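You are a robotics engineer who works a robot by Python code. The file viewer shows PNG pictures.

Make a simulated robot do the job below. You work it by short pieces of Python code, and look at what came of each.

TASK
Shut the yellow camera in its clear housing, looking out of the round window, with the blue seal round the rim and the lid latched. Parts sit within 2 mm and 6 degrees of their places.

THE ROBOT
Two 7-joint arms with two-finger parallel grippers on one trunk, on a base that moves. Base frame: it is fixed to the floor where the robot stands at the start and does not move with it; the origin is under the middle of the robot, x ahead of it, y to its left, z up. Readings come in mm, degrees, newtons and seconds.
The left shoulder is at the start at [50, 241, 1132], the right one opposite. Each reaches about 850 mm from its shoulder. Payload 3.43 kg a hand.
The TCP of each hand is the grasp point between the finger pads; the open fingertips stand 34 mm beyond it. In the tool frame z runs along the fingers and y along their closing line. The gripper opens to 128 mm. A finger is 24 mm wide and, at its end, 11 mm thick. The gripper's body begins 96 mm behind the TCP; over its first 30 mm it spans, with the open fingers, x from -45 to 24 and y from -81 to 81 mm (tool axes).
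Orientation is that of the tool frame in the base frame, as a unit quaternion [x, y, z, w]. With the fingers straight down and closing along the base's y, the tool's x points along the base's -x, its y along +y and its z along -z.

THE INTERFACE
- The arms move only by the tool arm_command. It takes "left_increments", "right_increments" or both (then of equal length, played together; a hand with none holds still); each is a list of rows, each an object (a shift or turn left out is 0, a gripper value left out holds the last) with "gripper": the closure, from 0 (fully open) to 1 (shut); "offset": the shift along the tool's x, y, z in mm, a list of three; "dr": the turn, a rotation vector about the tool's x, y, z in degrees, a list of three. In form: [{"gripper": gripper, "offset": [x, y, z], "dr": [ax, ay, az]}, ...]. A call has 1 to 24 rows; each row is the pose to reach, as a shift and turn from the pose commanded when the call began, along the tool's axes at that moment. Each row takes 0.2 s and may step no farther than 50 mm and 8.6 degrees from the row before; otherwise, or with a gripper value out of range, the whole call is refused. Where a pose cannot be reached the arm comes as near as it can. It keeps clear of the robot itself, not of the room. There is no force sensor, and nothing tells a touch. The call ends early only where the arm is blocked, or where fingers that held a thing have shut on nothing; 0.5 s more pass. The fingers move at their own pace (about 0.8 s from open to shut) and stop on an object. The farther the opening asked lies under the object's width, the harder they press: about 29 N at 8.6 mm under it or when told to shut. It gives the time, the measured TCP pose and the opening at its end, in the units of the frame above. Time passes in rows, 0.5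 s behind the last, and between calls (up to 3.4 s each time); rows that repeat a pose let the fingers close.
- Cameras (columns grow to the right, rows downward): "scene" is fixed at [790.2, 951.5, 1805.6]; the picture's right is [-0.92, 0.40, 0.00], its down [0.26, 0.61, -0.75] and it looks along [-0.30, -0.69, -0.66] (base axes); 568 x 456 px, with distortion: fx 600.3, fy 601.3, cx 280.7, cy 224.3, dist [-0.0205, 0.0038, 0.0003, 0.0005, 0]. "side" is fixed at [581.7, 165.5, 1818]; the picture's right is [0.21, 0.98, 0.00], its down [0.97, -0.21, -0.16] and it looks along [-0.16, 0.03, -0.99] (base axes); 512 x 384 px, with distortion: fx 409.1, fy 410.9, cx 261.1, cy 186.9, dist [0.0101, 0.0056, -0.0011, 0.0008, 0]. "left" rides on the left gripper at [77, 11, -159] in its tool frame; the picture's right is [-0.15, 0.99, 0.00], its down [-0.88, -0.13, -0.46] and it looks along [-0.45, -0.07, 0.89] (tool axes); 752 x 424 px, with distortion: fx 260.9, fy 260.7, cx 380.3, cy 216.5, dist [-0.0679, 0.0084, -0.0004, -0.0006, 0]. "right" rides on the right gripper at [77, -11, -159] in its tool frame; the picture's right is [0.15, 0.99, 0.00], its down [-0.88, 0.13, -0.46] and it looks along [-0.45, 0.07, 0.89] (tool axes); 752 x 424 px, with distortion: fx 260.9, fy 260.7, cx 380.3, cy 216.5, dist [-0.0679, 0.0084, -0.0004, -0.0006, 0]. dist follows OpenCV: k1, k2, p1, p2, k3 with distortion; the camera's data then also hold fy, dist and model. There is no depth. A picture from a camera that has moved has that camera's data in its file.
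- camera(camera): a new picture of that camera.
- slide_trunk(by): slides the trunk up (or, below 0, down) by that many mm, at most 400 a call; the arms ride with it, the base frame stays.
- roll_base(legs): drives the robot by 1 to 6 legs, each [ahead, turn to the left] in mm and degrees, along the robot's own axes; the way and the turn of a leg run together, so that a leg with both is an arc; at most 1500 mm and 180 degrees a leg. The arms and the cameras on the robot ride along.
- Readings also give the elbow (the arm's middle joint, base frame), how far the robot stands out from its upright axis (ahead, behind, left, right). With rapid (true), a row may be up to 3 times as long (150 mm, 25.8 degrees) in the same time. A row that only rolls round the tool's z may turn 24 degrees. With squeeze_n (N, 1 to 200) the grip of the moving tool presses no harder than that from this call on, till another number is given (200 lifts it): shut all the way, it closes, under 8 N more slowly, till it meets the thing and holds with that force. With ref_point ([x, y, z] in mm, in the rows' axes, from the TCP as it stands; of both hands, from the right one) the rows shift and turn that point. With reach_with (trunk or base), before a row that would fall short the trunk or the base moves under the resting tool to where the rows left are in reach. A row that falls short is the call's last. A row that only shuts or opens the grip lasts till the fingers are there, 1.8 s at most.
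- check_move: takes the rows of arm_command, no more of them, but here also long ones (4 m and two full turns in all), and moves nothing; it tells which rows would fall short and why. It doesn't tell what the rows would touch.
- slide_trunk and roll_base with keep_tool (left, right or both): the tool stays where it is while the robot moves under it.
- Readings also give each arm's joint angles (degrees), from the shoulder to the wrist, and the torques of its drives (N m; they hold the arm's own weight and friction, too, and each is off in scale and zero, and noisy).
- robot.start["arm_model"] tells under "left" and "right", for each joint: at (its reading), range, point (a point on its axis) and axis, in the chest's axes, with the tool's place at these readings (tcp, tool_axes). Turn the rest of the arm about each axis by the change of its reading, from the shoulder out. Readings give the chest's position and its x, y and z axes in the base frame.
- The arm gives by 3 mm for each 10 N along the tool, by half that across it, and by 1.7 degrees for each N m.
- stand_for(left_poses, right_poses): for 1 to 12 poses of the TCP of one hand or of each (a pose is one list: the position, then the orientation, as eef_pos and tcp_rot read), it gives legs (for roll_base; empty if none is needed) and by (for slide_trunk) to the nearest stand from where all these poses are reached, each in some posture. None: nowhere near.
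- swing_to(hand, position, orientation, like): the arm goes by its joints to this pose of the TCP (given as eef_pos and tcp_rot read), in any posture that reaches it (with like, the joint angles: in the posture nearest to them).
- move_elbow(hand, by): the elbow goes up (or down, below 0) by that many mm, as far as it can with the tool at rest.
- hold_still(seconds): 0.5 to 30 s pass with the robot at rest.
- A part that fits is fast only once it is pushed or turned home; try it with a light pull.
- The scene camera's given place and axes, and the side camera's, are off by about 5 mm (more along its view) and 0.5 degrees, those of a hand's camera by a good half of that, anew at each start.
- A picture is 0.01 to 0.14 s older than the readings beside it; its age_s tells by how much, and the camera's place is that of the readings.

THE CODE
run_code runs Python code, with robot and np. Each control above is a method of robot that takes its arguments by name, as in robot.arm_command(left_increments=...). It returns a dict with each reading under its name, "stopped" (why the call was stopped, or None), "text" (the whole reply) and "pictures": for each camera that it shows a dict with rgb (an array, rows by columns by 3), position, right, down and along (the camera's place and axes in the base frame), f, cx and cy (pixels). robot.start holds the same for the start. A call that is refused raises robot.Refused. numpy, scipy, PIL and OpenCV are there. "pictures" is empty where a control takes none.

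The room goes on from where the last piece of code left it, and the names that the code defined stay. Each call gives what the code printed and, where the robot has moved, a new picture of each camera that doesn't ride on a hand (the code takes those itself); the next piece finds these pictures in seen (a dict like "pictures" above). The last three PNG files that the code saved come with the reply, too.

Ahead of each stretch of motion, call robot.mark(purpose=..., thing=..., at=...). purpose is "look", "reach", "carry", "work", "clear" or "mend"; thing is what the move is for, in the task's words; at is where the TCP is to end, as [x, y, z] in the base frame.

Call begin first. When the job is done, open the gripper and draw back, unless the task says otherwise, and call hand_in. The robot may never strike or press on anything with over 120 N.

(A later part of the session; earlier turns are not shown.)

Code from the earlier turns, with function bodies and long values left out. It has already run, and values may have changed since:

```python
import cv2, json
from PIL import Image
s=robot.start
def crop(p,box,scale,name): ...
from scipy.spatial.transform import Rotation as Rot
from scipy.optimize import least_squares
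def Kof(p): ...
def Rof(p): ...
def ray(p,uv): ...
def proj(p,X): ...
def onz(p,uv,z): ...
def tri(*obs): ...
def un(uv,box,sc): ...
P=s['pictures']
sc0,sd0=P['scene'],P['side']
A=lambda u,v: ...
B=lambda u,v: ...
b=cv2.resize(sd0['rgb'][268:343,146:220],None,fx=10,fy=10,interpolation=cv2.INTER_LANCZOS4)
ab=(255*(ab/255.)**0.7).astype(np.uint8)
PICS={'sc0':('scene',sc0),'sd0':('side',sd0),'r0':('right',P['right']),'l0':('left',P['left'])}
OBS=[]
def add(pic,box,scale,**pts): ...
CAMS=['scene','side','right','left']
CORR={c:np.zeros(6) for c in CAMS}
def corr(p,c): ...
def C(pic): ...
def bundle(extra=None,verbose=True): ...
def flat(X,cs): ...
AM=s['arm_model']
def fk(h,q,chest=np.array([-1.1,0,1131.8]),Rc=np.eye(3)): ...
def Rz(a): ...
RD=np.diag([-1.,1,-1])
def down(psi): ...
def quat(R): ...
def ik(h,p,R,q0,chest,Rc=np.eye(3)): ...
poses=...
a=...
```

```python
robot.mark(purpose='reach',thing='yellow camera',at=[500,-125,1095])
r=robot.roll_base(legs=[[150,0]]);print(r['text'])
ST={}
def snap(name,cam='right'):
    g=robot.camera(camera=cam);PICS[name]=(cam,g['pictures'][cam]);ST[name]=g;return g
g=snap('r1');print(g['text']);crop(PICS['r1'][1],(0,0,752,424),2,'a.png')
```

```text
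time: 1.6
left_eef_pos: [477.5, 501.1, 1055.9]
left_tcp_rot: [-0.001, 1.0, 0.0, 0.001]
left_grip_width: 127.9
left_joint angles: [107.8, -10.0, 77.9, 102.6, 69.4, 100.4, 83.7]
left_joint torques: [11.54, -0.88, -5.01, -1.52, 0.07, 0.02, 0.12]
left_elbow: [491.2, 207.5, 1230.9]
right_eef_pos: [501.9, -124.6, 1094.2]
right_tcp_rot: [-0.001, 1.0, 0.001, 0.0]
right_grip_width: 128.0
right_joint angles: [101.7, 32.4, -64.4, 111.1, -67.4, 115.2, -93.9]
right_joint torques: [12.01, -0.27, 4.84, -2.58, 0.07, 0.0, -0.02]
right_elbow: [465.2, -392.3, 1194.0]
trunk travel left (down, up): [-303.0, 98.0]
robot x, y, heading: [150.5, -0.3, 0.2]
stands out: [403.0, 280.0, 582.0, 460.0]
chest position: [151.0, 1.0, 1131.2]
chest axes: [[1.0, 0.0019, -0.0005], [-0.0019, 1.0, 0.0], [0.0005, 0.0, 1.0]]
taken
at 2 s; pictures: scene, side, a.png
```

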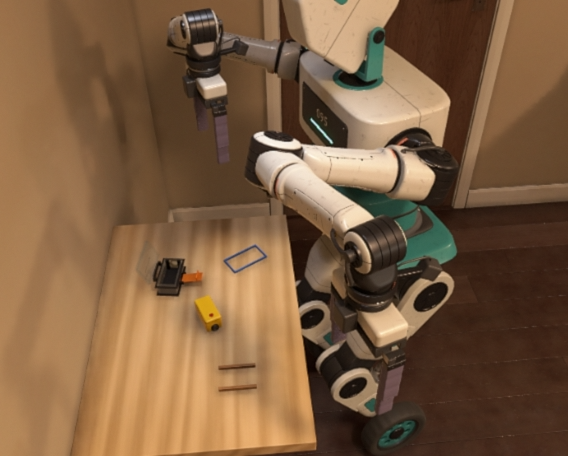

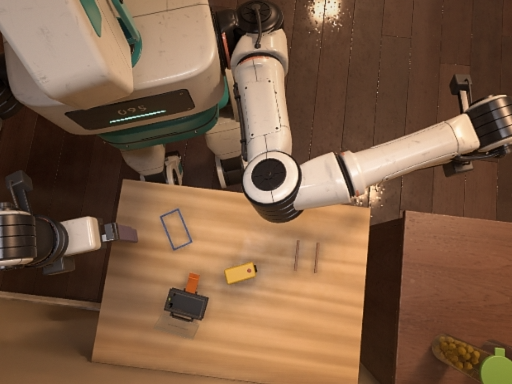

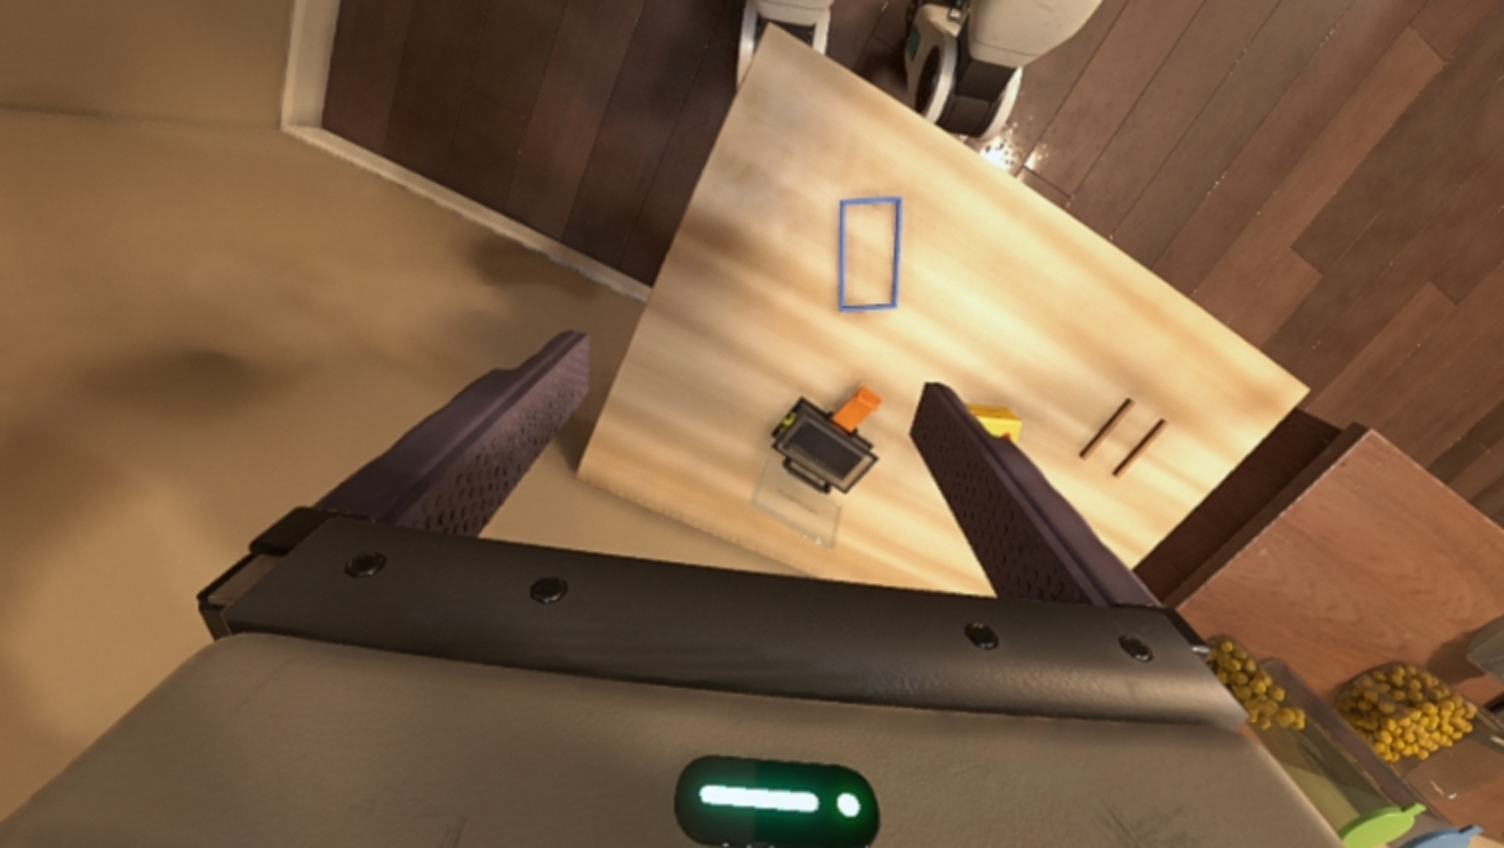

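```python
LAST=r
def pose(h='right',g=None):
    g=g or LAST; return np.array(g[h+'_eef_pos'],float),Rot.from_quat(g[h+'_tcp_rot']).as_matrix()
def yaw(R): return np.degrees(np.arctan2(-R[0,1],R[1,1]))
def gval(w): return float(np.clip(1-w/128.,0,1))
def rows_for(wps,h='right',start=None,mm=40,deg=8.3):
    p0,R0=start if start is not None else pose(h); p,R=p0,R0; rows=[]
    for w in wps:
        p1,R1=np.array(w[0],float),w[1]; width=w[2] if len(w)>2 else None; st=w[3] if len(w)>3 else mm
        rv=Rot.from_matrix(R.T@R1).as_rotvec()
        n=max(1,int(np.ceil(np.linalg.norm(p1-p)/st)),int(np.ceil(np.degrees(np.linalg.norm(rv))/deg)))
        for i in range(1,n+1):
            pi=p+(p1-p)*i/n;Ri=R@Rot.from_rotvec(rv*i/n).as_matrix()
            row={'offset':(R0.T@(pi-p0)).tolist(),'dr':np.degrees(Rot.from_matrix(R0.T@Ri).as_rotvec()).tolist()}
            if width is not None: row['gripper']=gval(width)
            rows.append(row)
        p,R=p1,R1
    return rows
def report(h='right'):
    p,R=pose(h);print('t',LAST['time'],'stopped',LAST['stopped'],'pos',p,'yaw %.2f'%yaw(R),'z-axis',np.round(R[:,2]*57.3,2),'grip',LAST[h+'_grip_width'],'\n  q',LAST[h+'_joint angles'],'tq',LAST[h+'_joint torques'],'chest',LAST['chest position'])
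def go(wps,h='right',start=None,mm=40,**kw):
    global LAST
    rows=rows_for(wps,h,start,mm); LAST=robot.arm_command(**{h+'_increments':rows},**kw); print(len(rows),'rows');report(h); return LAST
def chk(wps,h='right',**kw): print(robot.check_move(**{h+'_increments':rows_for(wps,h,**kw)})['text'])
def keep(name,h='right'):
    if h in LAST['pictures']: PICS[name]=(h,LAST['pictures'][h])
    else: snap(name,h)
    ST[name]=LAST
chk([([622,-55,945],down(-55)),([655,15,915],down(-125)),([630,70,895],down(-200)),([612,106,870],down(-266)),([612,106,835],down(-266))],mm=100,deg=20)
print(g.keys())
```

```text
right hand would fall short: row 10, 11, 12, 13, 14, 15, 16 (row 10: joint 7 at its end (1 is at the shoulder); short by 6.0 mm and 117.0 degrees; another posture of the arm reaches the last pose; with reach_with the robot looks for a place from which the rows are in reach)
dict_keys(['stopped', 'text', 'taken', 'pictures'])
at 2 s; pictures: scene, side
```

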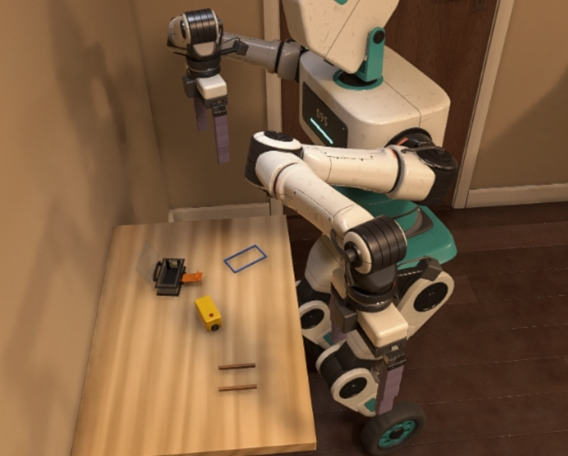

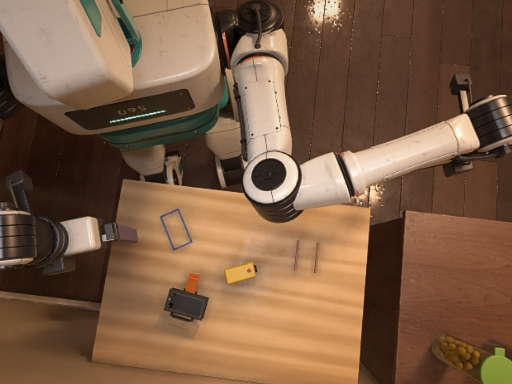

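```python
p0,R0=pose()
def chk2(l):
    p0,R0=pose();y0=yaw(R0)
    print(robot.check_move(right_increments=[{'offset':(R0.T@(np.array(p)-p0)).tolist(),'dr':[0,0,-(a-y0)]} for p,a in l])['text'])
chk2([([622,-55,945],-55),([655,15,915],-125),([640,50,900],-170),([630,70,895],-200),([612,106,870],-266),([612,106,835],-266),([612,106,900],-266),([656,-36,900],-116),([656,-36,845],-116)])
chk2([([622,-55,945],-30),([612,106,870],-86),([612,106,835],-86),([612,106,900],-86),([656,-36,900],63.6),([656,-36,845],63.6)])
```

```text
every row is in reach
right hand would fall short: row 5, 6 (row 5: joint 7 at its end (1 is at the shoulder); short by 4.0 mm and 7.0 degrees; another posture of the arm reaches the last pose; with reach_with the robot looks for a place from which the rows are in reach)
at 2 s; pictures: scene, side
```

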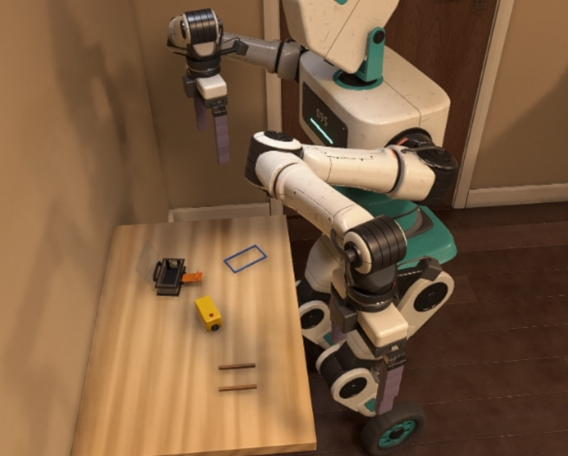

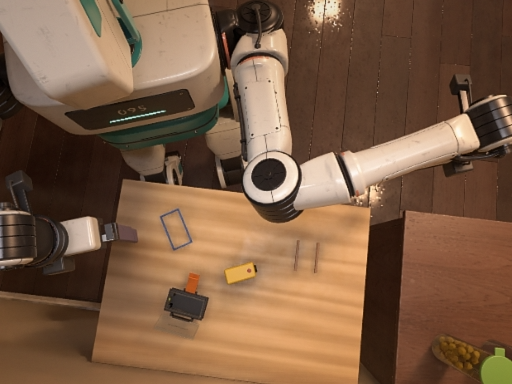

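```python
robot.mark(purpose='reach',thing='yellow camera',at=[612,106,836])
go([([612,-45,915],down(-58))]);print(LAST['pictures'].keys());keep('r2')
crop(PICS['r2'][1],(0,0,752,424),2,'a.png')
def view(pic,X,half=(90,70),scale=8,name='b.png',gamma=1.0):
    u,v=proj(C(pic),X)[0];im=PICS[pic][1]['rgb']
    x0=int(max(0,u-half[0]));y0=int(max(0,v-half[1]));box=(x0,y0,min(im.shape[1],x0+2*half[0]),min(im.shape[0],y0+2*half[1]))
    crop((255*(im/255.)**gamma).astype(np.uint8),box,scale,name);print(pic,'box',box,'scale',scale);return box
view('r2',[656,-36,810],(85,85),7,gamma=.75)
```

```text
8 rows
t 3.7 stopped None pos [612.8 -45.8 915.7] yaw -58.15 z-axis [  0.03  -0.41 -57.3 ] grip 128.0 
  q [95.2, 19.1, -93.5, 90.7, -85.1, 88.6, -50.5] tq [14.5, 0.06, 6.02, -0.83, 0.04, -0.06, 0.05] chest [150.1, -0.4, 1131.7]
dict_keys([])
r2 box (333, 103, 503, 273) scale 7
at 4 s; pictures: scene, side, a.png, b.png
```

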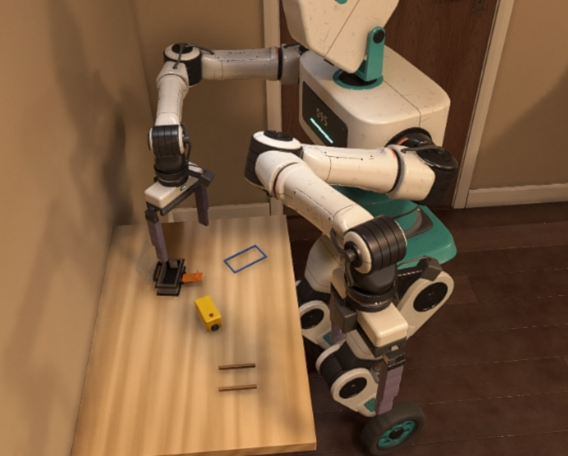

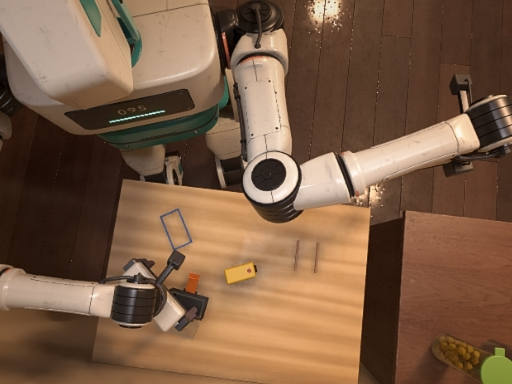

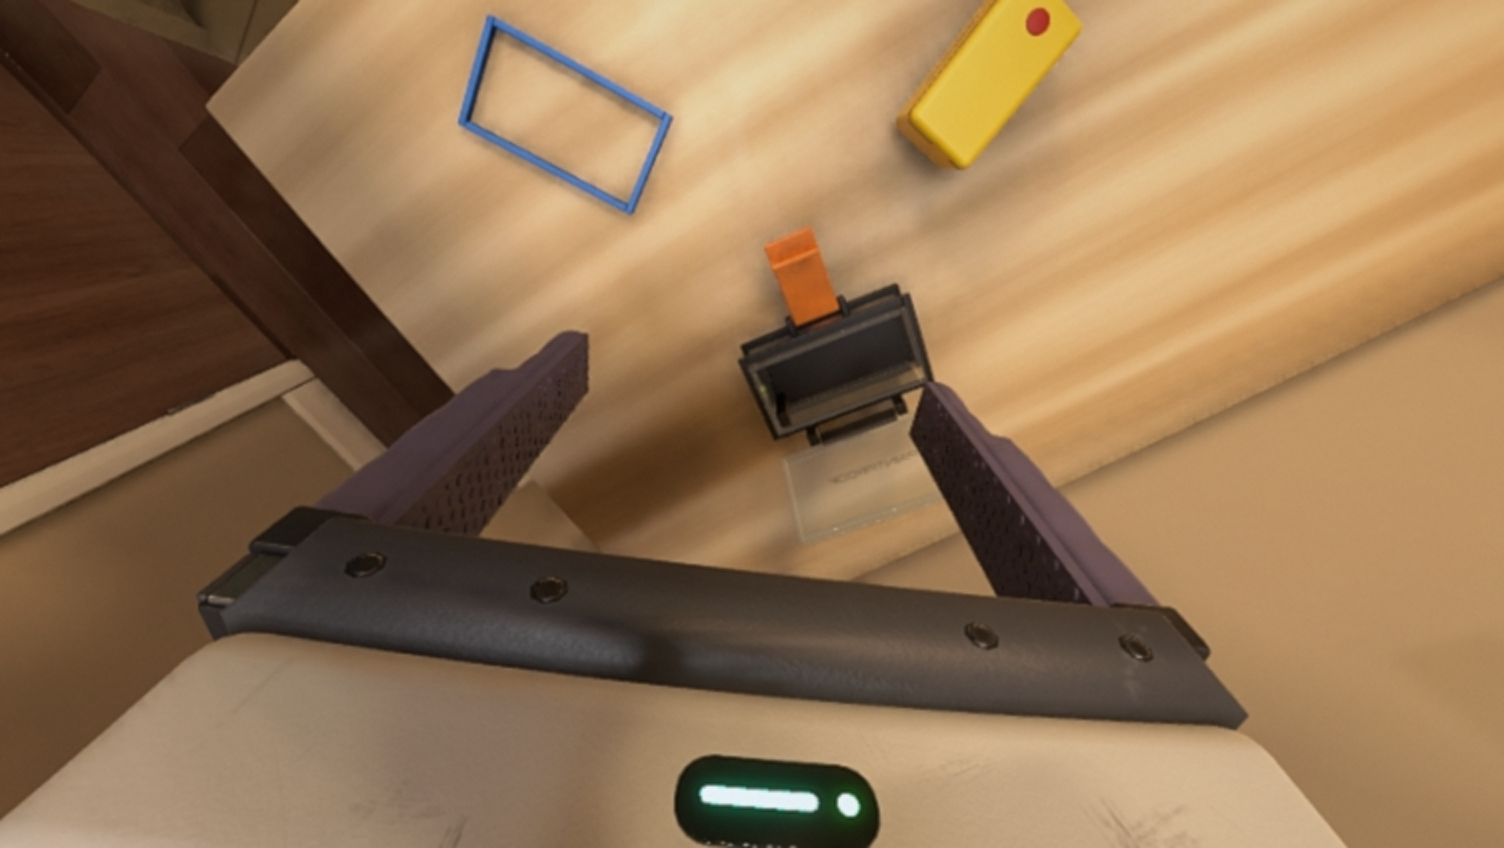

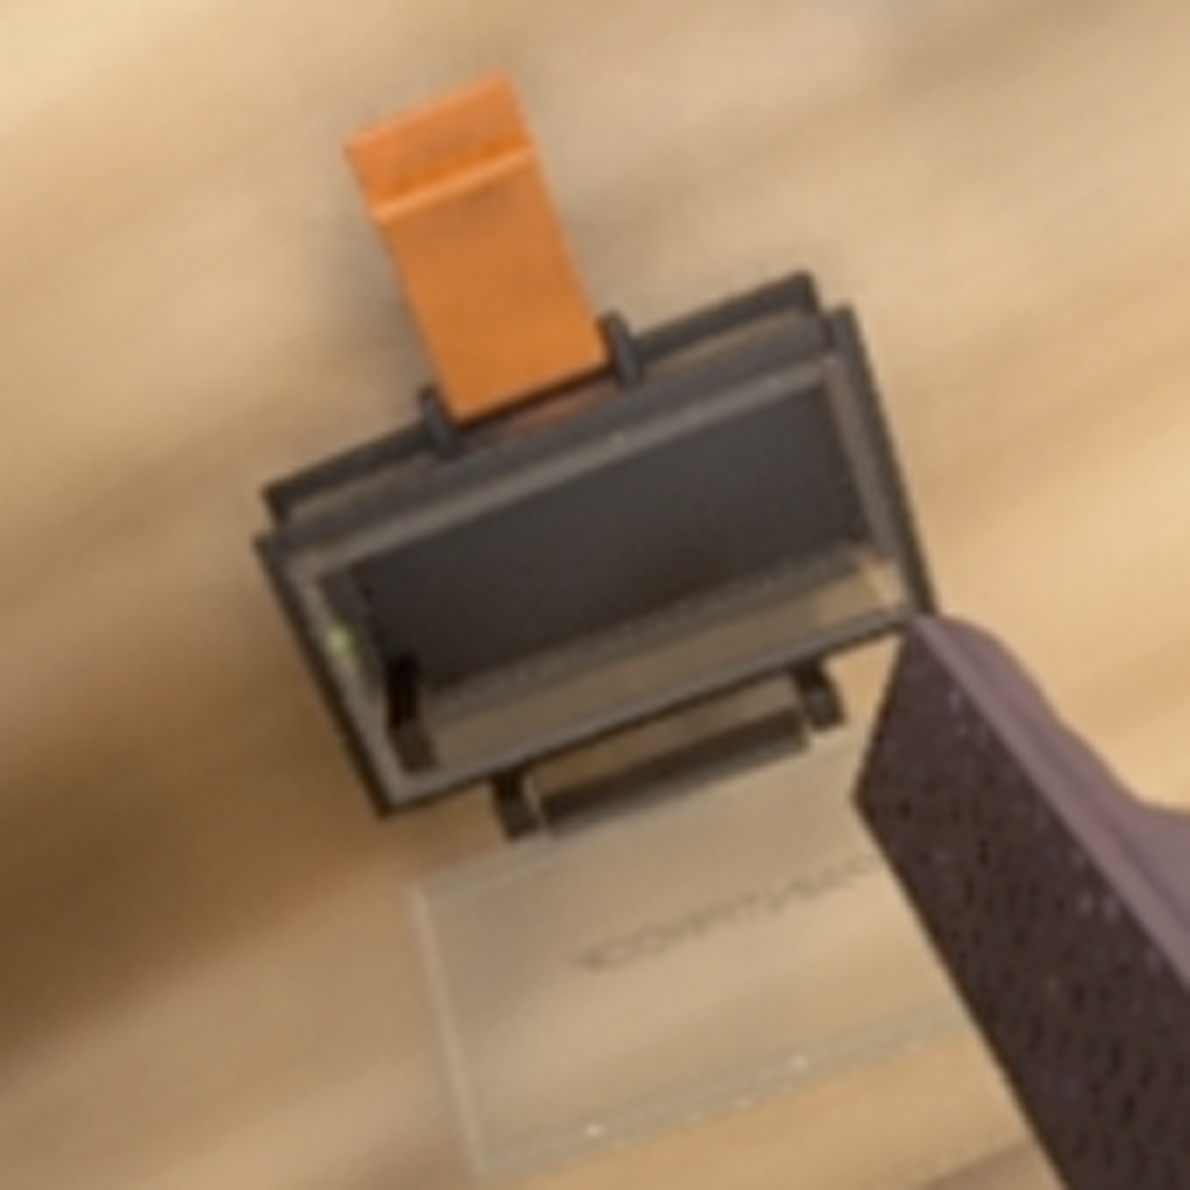

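```python
go([([648,0,908],down(-130))]);keep('r3')
crop(PICS['r3'][1],(0,0,752,424),2,'a.png')
view('r3',[656,-36,810],(85,70),8,gamma=.75)
```

```text
9 rows
t 5.9 stopped None pos [647.1   0.7 907.5] yaw -130.10 z-axis [ -0.3    0.11 -57.3 ] grip 128.0 
  q [95.9, 8.4, -96.5, 75.0, -82.5, 86.1, 16.1] tq [15.64, 0.45, 5.64, -1.07, -0.02, -0.11, 0.01] chest [150.0, 0.9, 1132.0]
r3 box (322, 127, 492, 267) scale 8
at 6 s; pictures: scene, side, a.png, b.png
```

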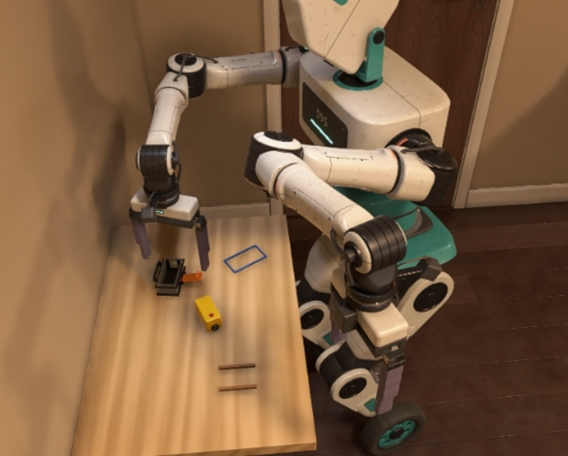

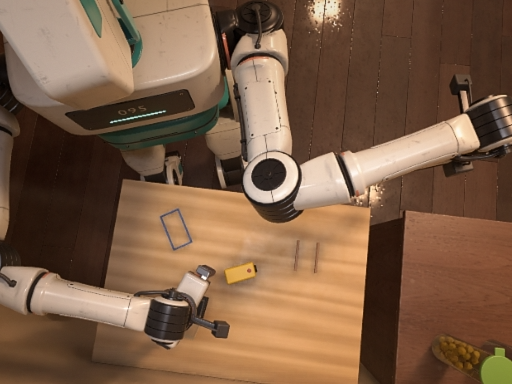

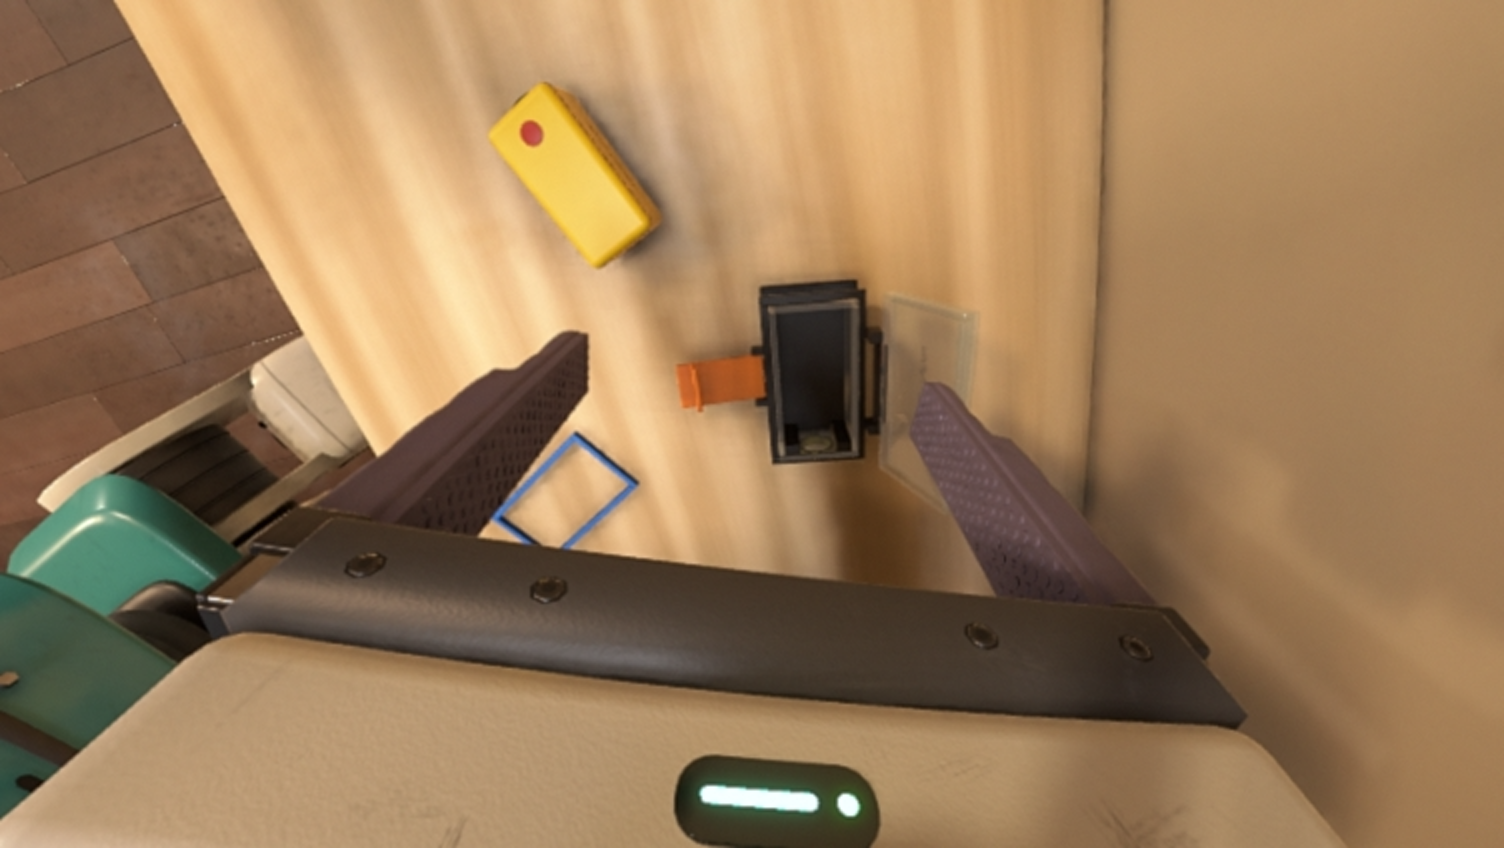

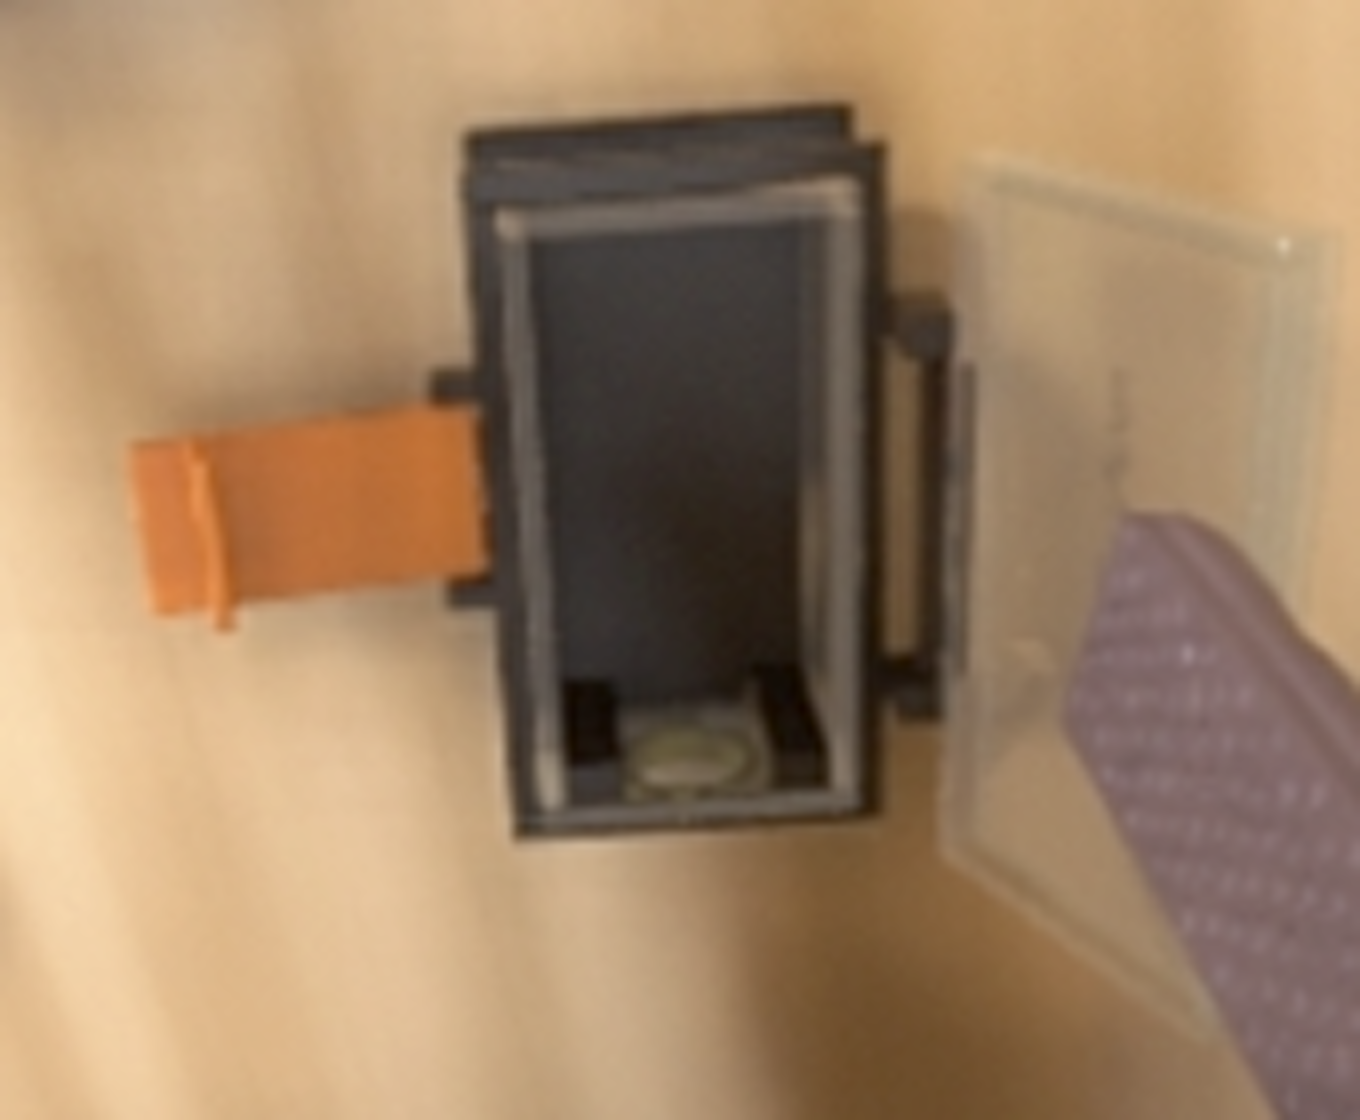

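```python
def comp(c,m,T): return c[0]+c[1]@m[1].T@(np.array(T[0])-m[0]), c[1]@m[1].T@T[1]
c1=(np.array([501.1,-125.1,1094.3]),down(0))
c2=comp(c1,pose(g=r),([612,-45,915],down(-58)))
c3=comp(c2,pose(g=ST['r2']),([648,0,908],down(-130)))
ST['r1']=r;ST['r0']=s
CM={'r1':c1,'r2':c2,'r3':c3};CMD={'right':c3}
for k,c in CM.items():
    m=pose(g=ST[k]);g=ST[k]
    f=fk('right',g['right_joint angles'],np.array(g['chest position']),np.eye(3))
    p=PICS[k][1]
    print(k,'cmd',c[0],'meas-cmd',m[0]-c[0],np.degrees(Rot.from_matrix(m[1]@c[1].T).as_rotvec()),'fk-cmd',f[0]-c[0],np.degrees(Rot.from_matrix(f[1]@c[1].T).as_rotvec()))
    print('   cam in tool',m[1].T@(p['position']-m[0]),np.degrees(Rot.from_matrix(m[1].T@Rof(p)).as_rotvec()))
def multi(l,name):
    ims=[]
    for pic,box,sc in l:
        x0,y0,x1,y1=box;ims.append(cv2.resize(PICS[pic][1]['rgb'][y0:y1,x0:x1],None,fx=sc,fy=sc,interpolation=cv2.INTER_CUBIC))
    H=max(i.shape[0] for i in ims);Image.fromarray(np.hstack([np.pad(i,((0,H-i.shape[0]),(0,0),(0,0))) for i in ims])).save(name)
multi([('r2',(440,0,550,100),7),('r3',(235,35,345,140),7)],'a.png')
multi([('r2',(220,0,345,115),7),('r3',(240,205,330,285),7)],'b.png')
multi([('r1',(360,90,470,290),6)],'c.png')
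```

```text
r1 cmd [ 501.1 -125.1 1094.3] meas-cmd [ 0.8  0.5 -0.1] [0.11 0.   0.11] fk-cmd [ 0.57  0.23 -1.33] [-0.08  0.05 -0.02]
   cam in tool [  77.02  -11.63 -159.02] [-22.21 -19.28  79.97]
r2 cmd [611.36 -46.08 914.94] meas-cmd [1.44 0.28 0.76] [-0.3  -0.03 -0.04] fk-cmd [ 1.19 -1.99 -1.3 ] [-0.31  0.15 -0.02]
   cam in tool [  75.94  -12.05 -159.95] [-22.19 -19.28  79.74]
r3 cmd [646.52  -0.22 907.46] meas-cmd [0.58 0.92 0.04] [-0.19  0.27 -0.14] fk-cmd [0.03 0.53 0.15] [-0.15  0.33 -0.14]
   cam in tool [  76.8   -12.05 -159.69] [-22.19 -19.34  79.79]
at 6 s; pictures: a.png, b.png, c.png
```

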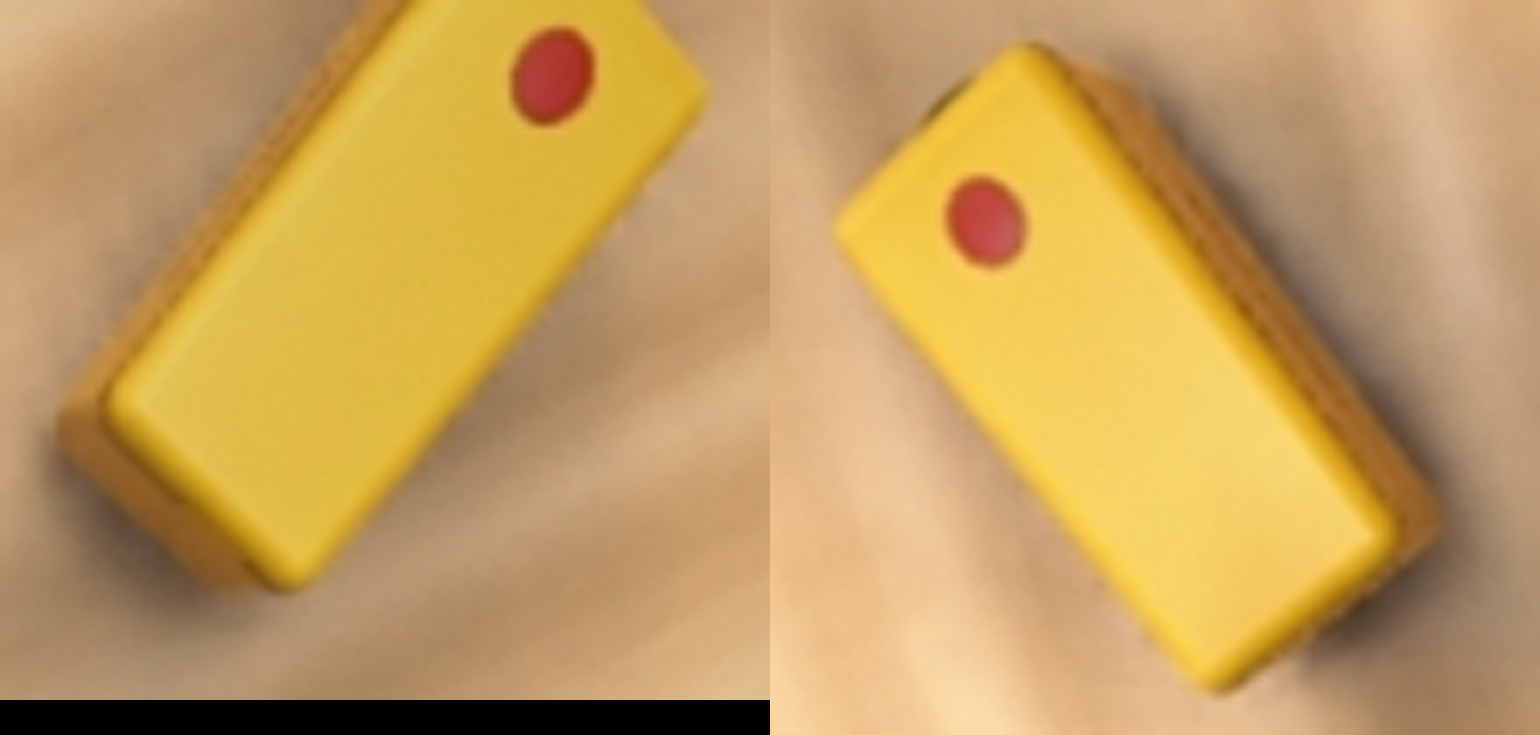

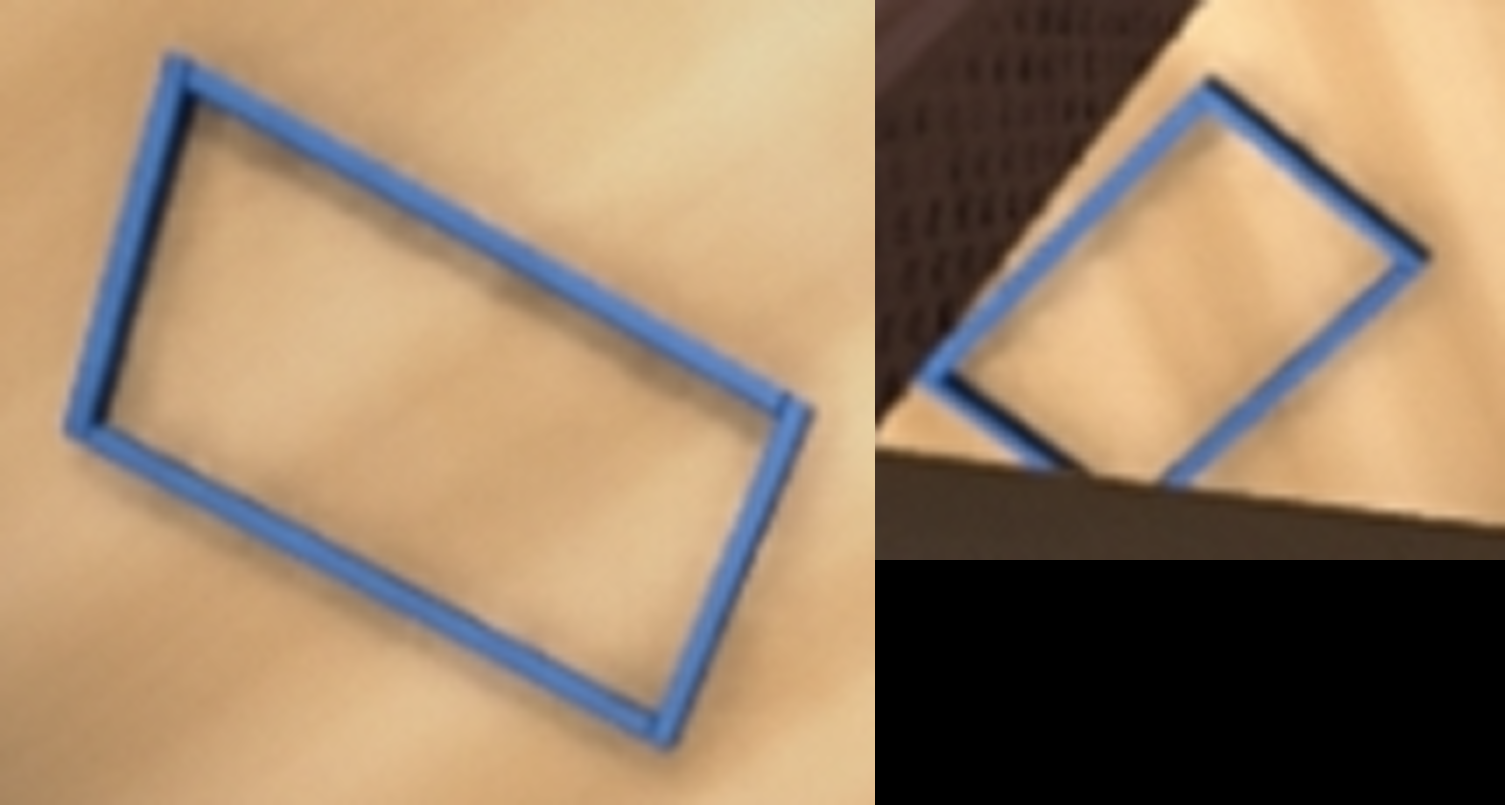

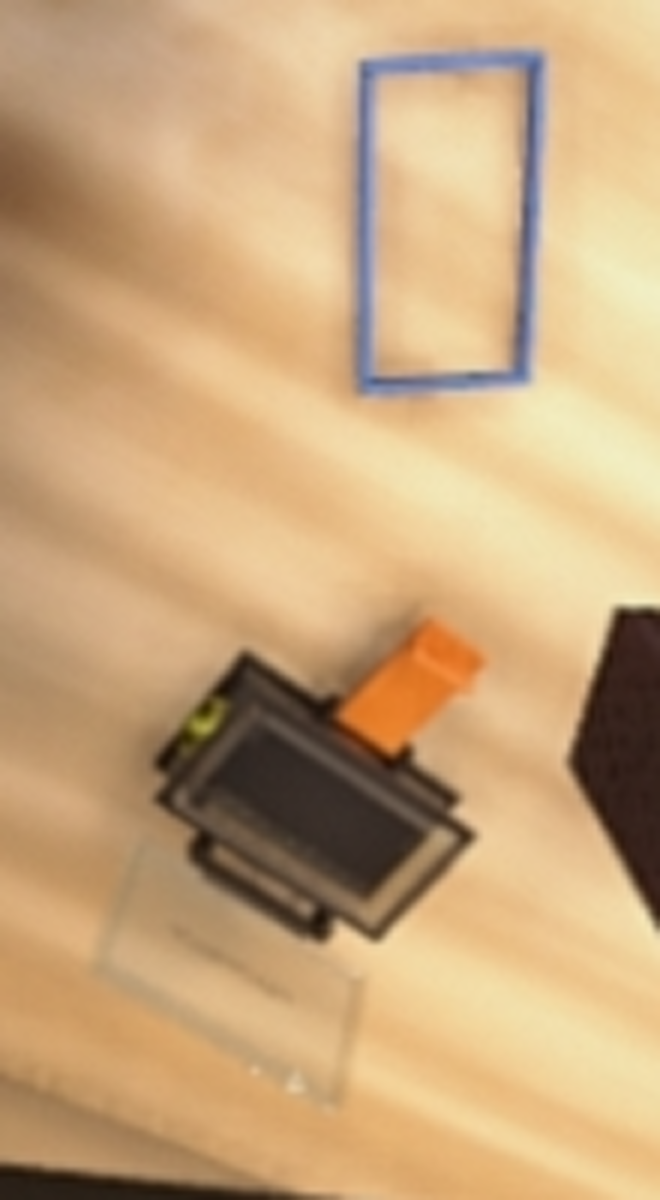

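```python
CMD['right']=(c3[0]+np.array([0.5,0.3,0]),c3[1])
def go(wps,h='right',mm=40,**kw):
    global LAST
    rows=rows_for(wps,h,CMD[h],mm); LAST=robot.arm_command(**{h+'_increments':rows},**kw)
    CMD[h]=(np.array(wps[-1][0],float),wps[-1][1]); print(len(rows),'rows');report(h)
    m=pose(h);print('  meas-cmd',m[0]-CMD[h][0],np.degrees(Rot.from_matrix(m[1]@CMD[h][1].T).as_rotvec()))
    if LAST['stopped']: print(LAST['text']); raise RuntimeError('stopped')
    return LAST
def keep(name,h='right'):
    snap(name,h);ST[name]=LAST;CM[name]=CMD[h]
go([([626,55,892],down(-196))]);keep('r4')
go([([612,106,858],down(-266),62)]);keep('r5')
crop(PICS['r4'][1],(0,0,752,424),2,'a.png');crop(PICS['r5'][1],(0,0,752,424),2,'b.png')
```

```text
8 rows
t 7.9 stopped None pos [624.9  56.9 891.6] yaw 164.13 z-axis [ -0.02  -0.11 -57.3 ] grip 128.0 
  q [95.7, -0.3, -99.0, 71.6, -81.7, 83.6, 87.1] tq [14.63, 0.15, 5.51, -1.57, -0.01, -0.1, 0.0] chest [149.9, 0.9, 1132.0]
  meas-cmd [-1.1  1.9 -0.4] [-0.11  0.02  0.13]
9 rows
t 10.1 stopped None pos [610.2 107.1 857.2] yaw 93.97 z-axis [ -0.24  -0.09 -57.3 ] grip 62.2 
  q [93.4, -9.9, -102.8, 63.5, -80.6, 79.8, 158.2] tq [15.17, -0.16, 5.61, -1.35, 0.02, -0.03, -0.03] chest [150.0, 0.8, 1132.0]
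  meas-cmd [-1.8  1.1 -0.8] [-0.09  0.24 -0.03]
at 10 s; pictures: scene, side, a.png, b.png
```

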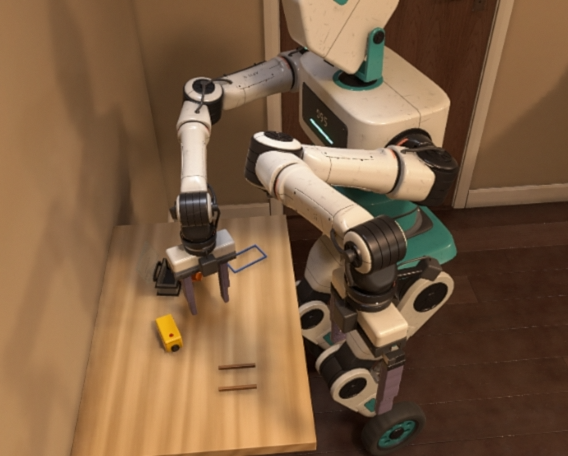

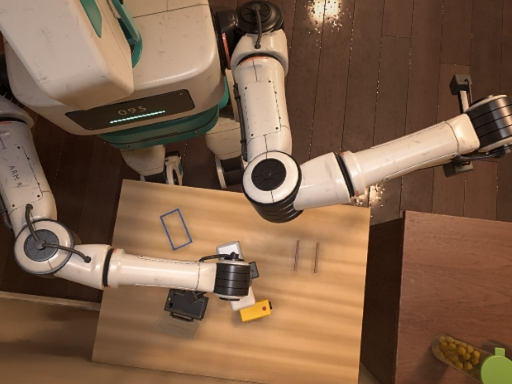

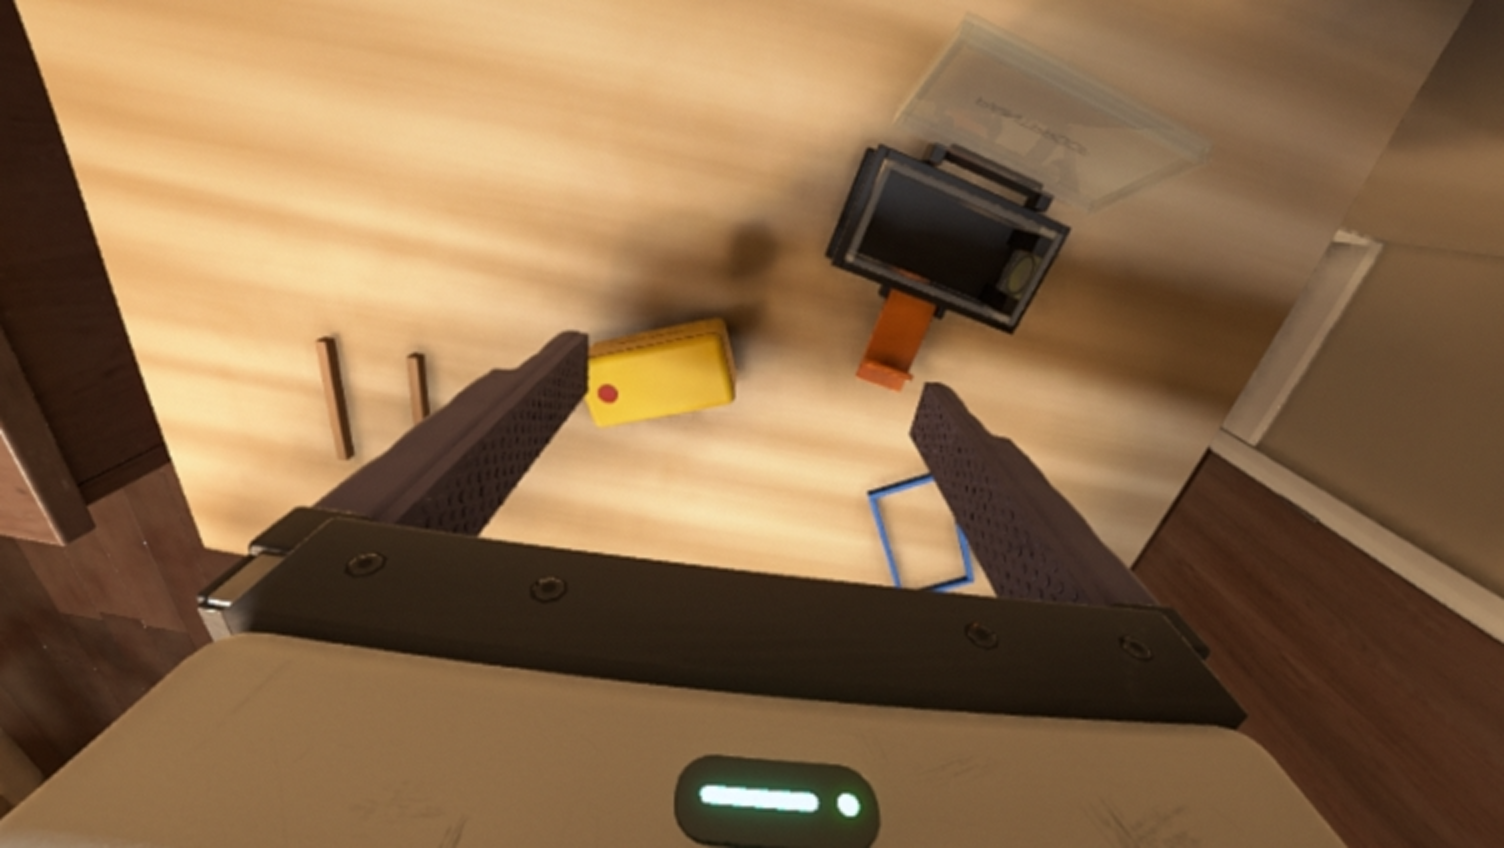

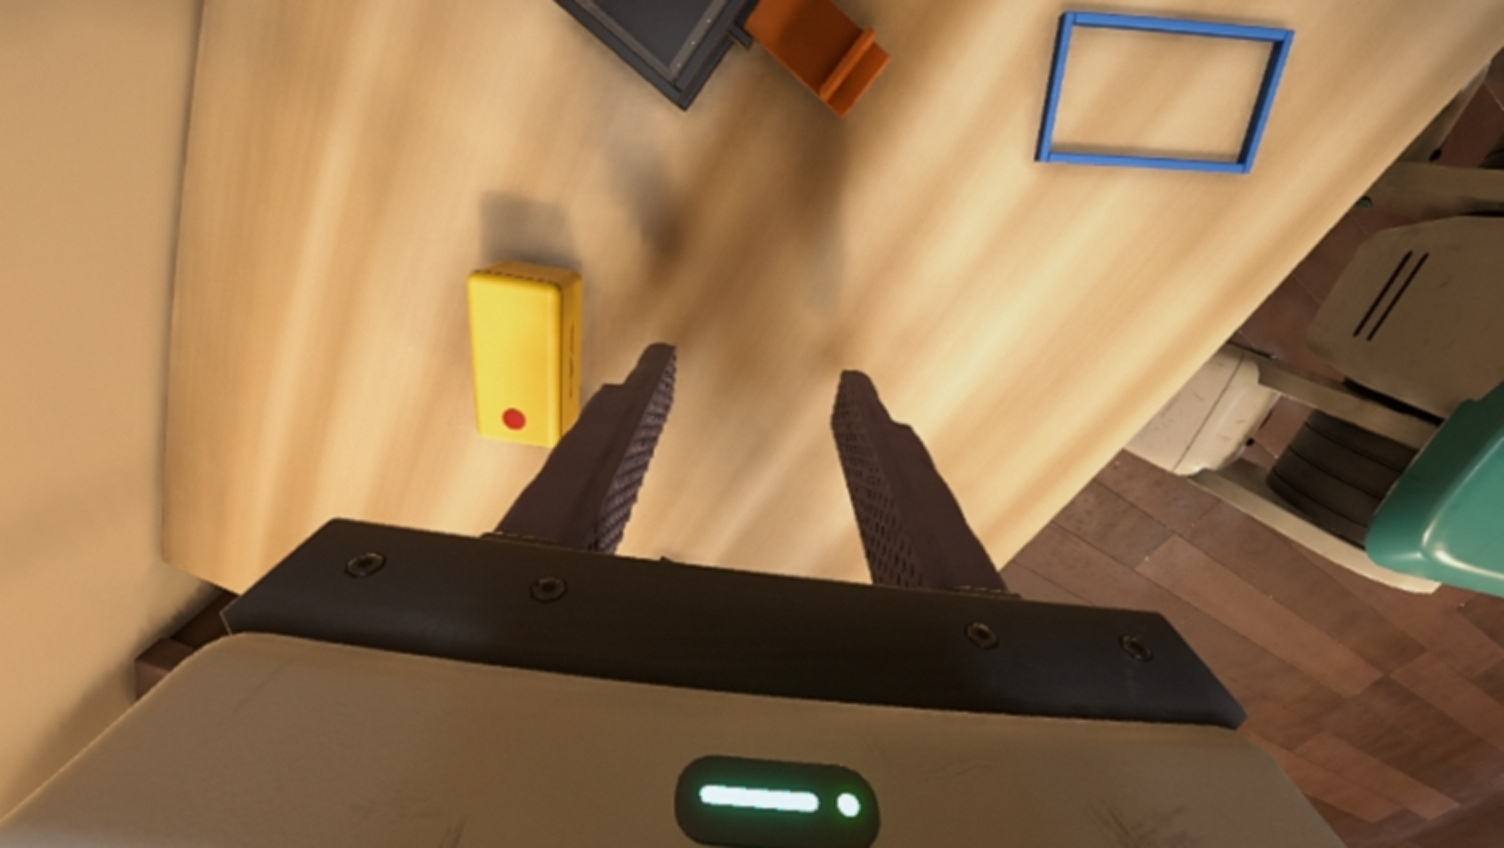

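```python
PICS['sc5']=('scene',seen['scene']);PICS['sd5']=('side',seen['side'])
def red(pic,guess,r=12):
    im=PICS[pic][1]['rgb'].astype(float);u,v=int(guess[0]),int(guess[1]);y0=max(0,v-r)
    w=im[y0:v+r+1,u-r:u+r+1];q=w[...,1]/(w[...,0]+1)
    lo=np.percentile(q,1);hi=np.median(q);a=np.clip((hi-q)/(hi-lo),0,1);a=np.clip((a-.3)/.4,0,1)
    n,lab=cv2.connectedComponents((a>0).astype(np.uint8));k=lab[np.unravel_index(np.argmin(q),q.shape)];a=a*(lab==k)
    yy,xx=np.mgrid[:a.shape[0],:a.shape[1]];return (u-r+(a*xx).sum()/a.sum(),y0+(a*yy).sum()/a.sum())
for pic,gs,n in [('r2',(519,10),'btn'),('r3',(265,66),'btn'),('r4',(304,197),'btn'),('r5',(257,209),'btn2')]:
    uv=red(pic,gs,9);print(pic,uv);OBS.append((pic,n,uv))
print(tri(*[(C(p),uv) for p,n,uv in OBS if n=='btn' and p in('r2','r3','r4')]))
view('r4',[656,-36,810],(120,105),6,'a.png',gamma=.7)
multi([('r5',(270,0,450,65),8)],'b.png')
multi([('r5',(510,0,655,95),7),('r5',(225,120,300,230),7)],'c.png')
```

```text
r2 (np.float64(518.6264795149924), np.float64(10.409343962425492))
r3 (np.float64(265.15574318089205), np.float64(66.16311467813821))
r4 (np.float64(303.41014943825337), np.float64(196.4519911362452))
r5 (np.float64(256.5011656806613), np.float64(209.1914731280344))
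(array([609.38, 139.62, 799.68]), [0.49, 2.77, 2.34])
r4 box (358, 27, 598, 237) scale 6
at 10 s; pictures: a.png, b.png, c.png
```

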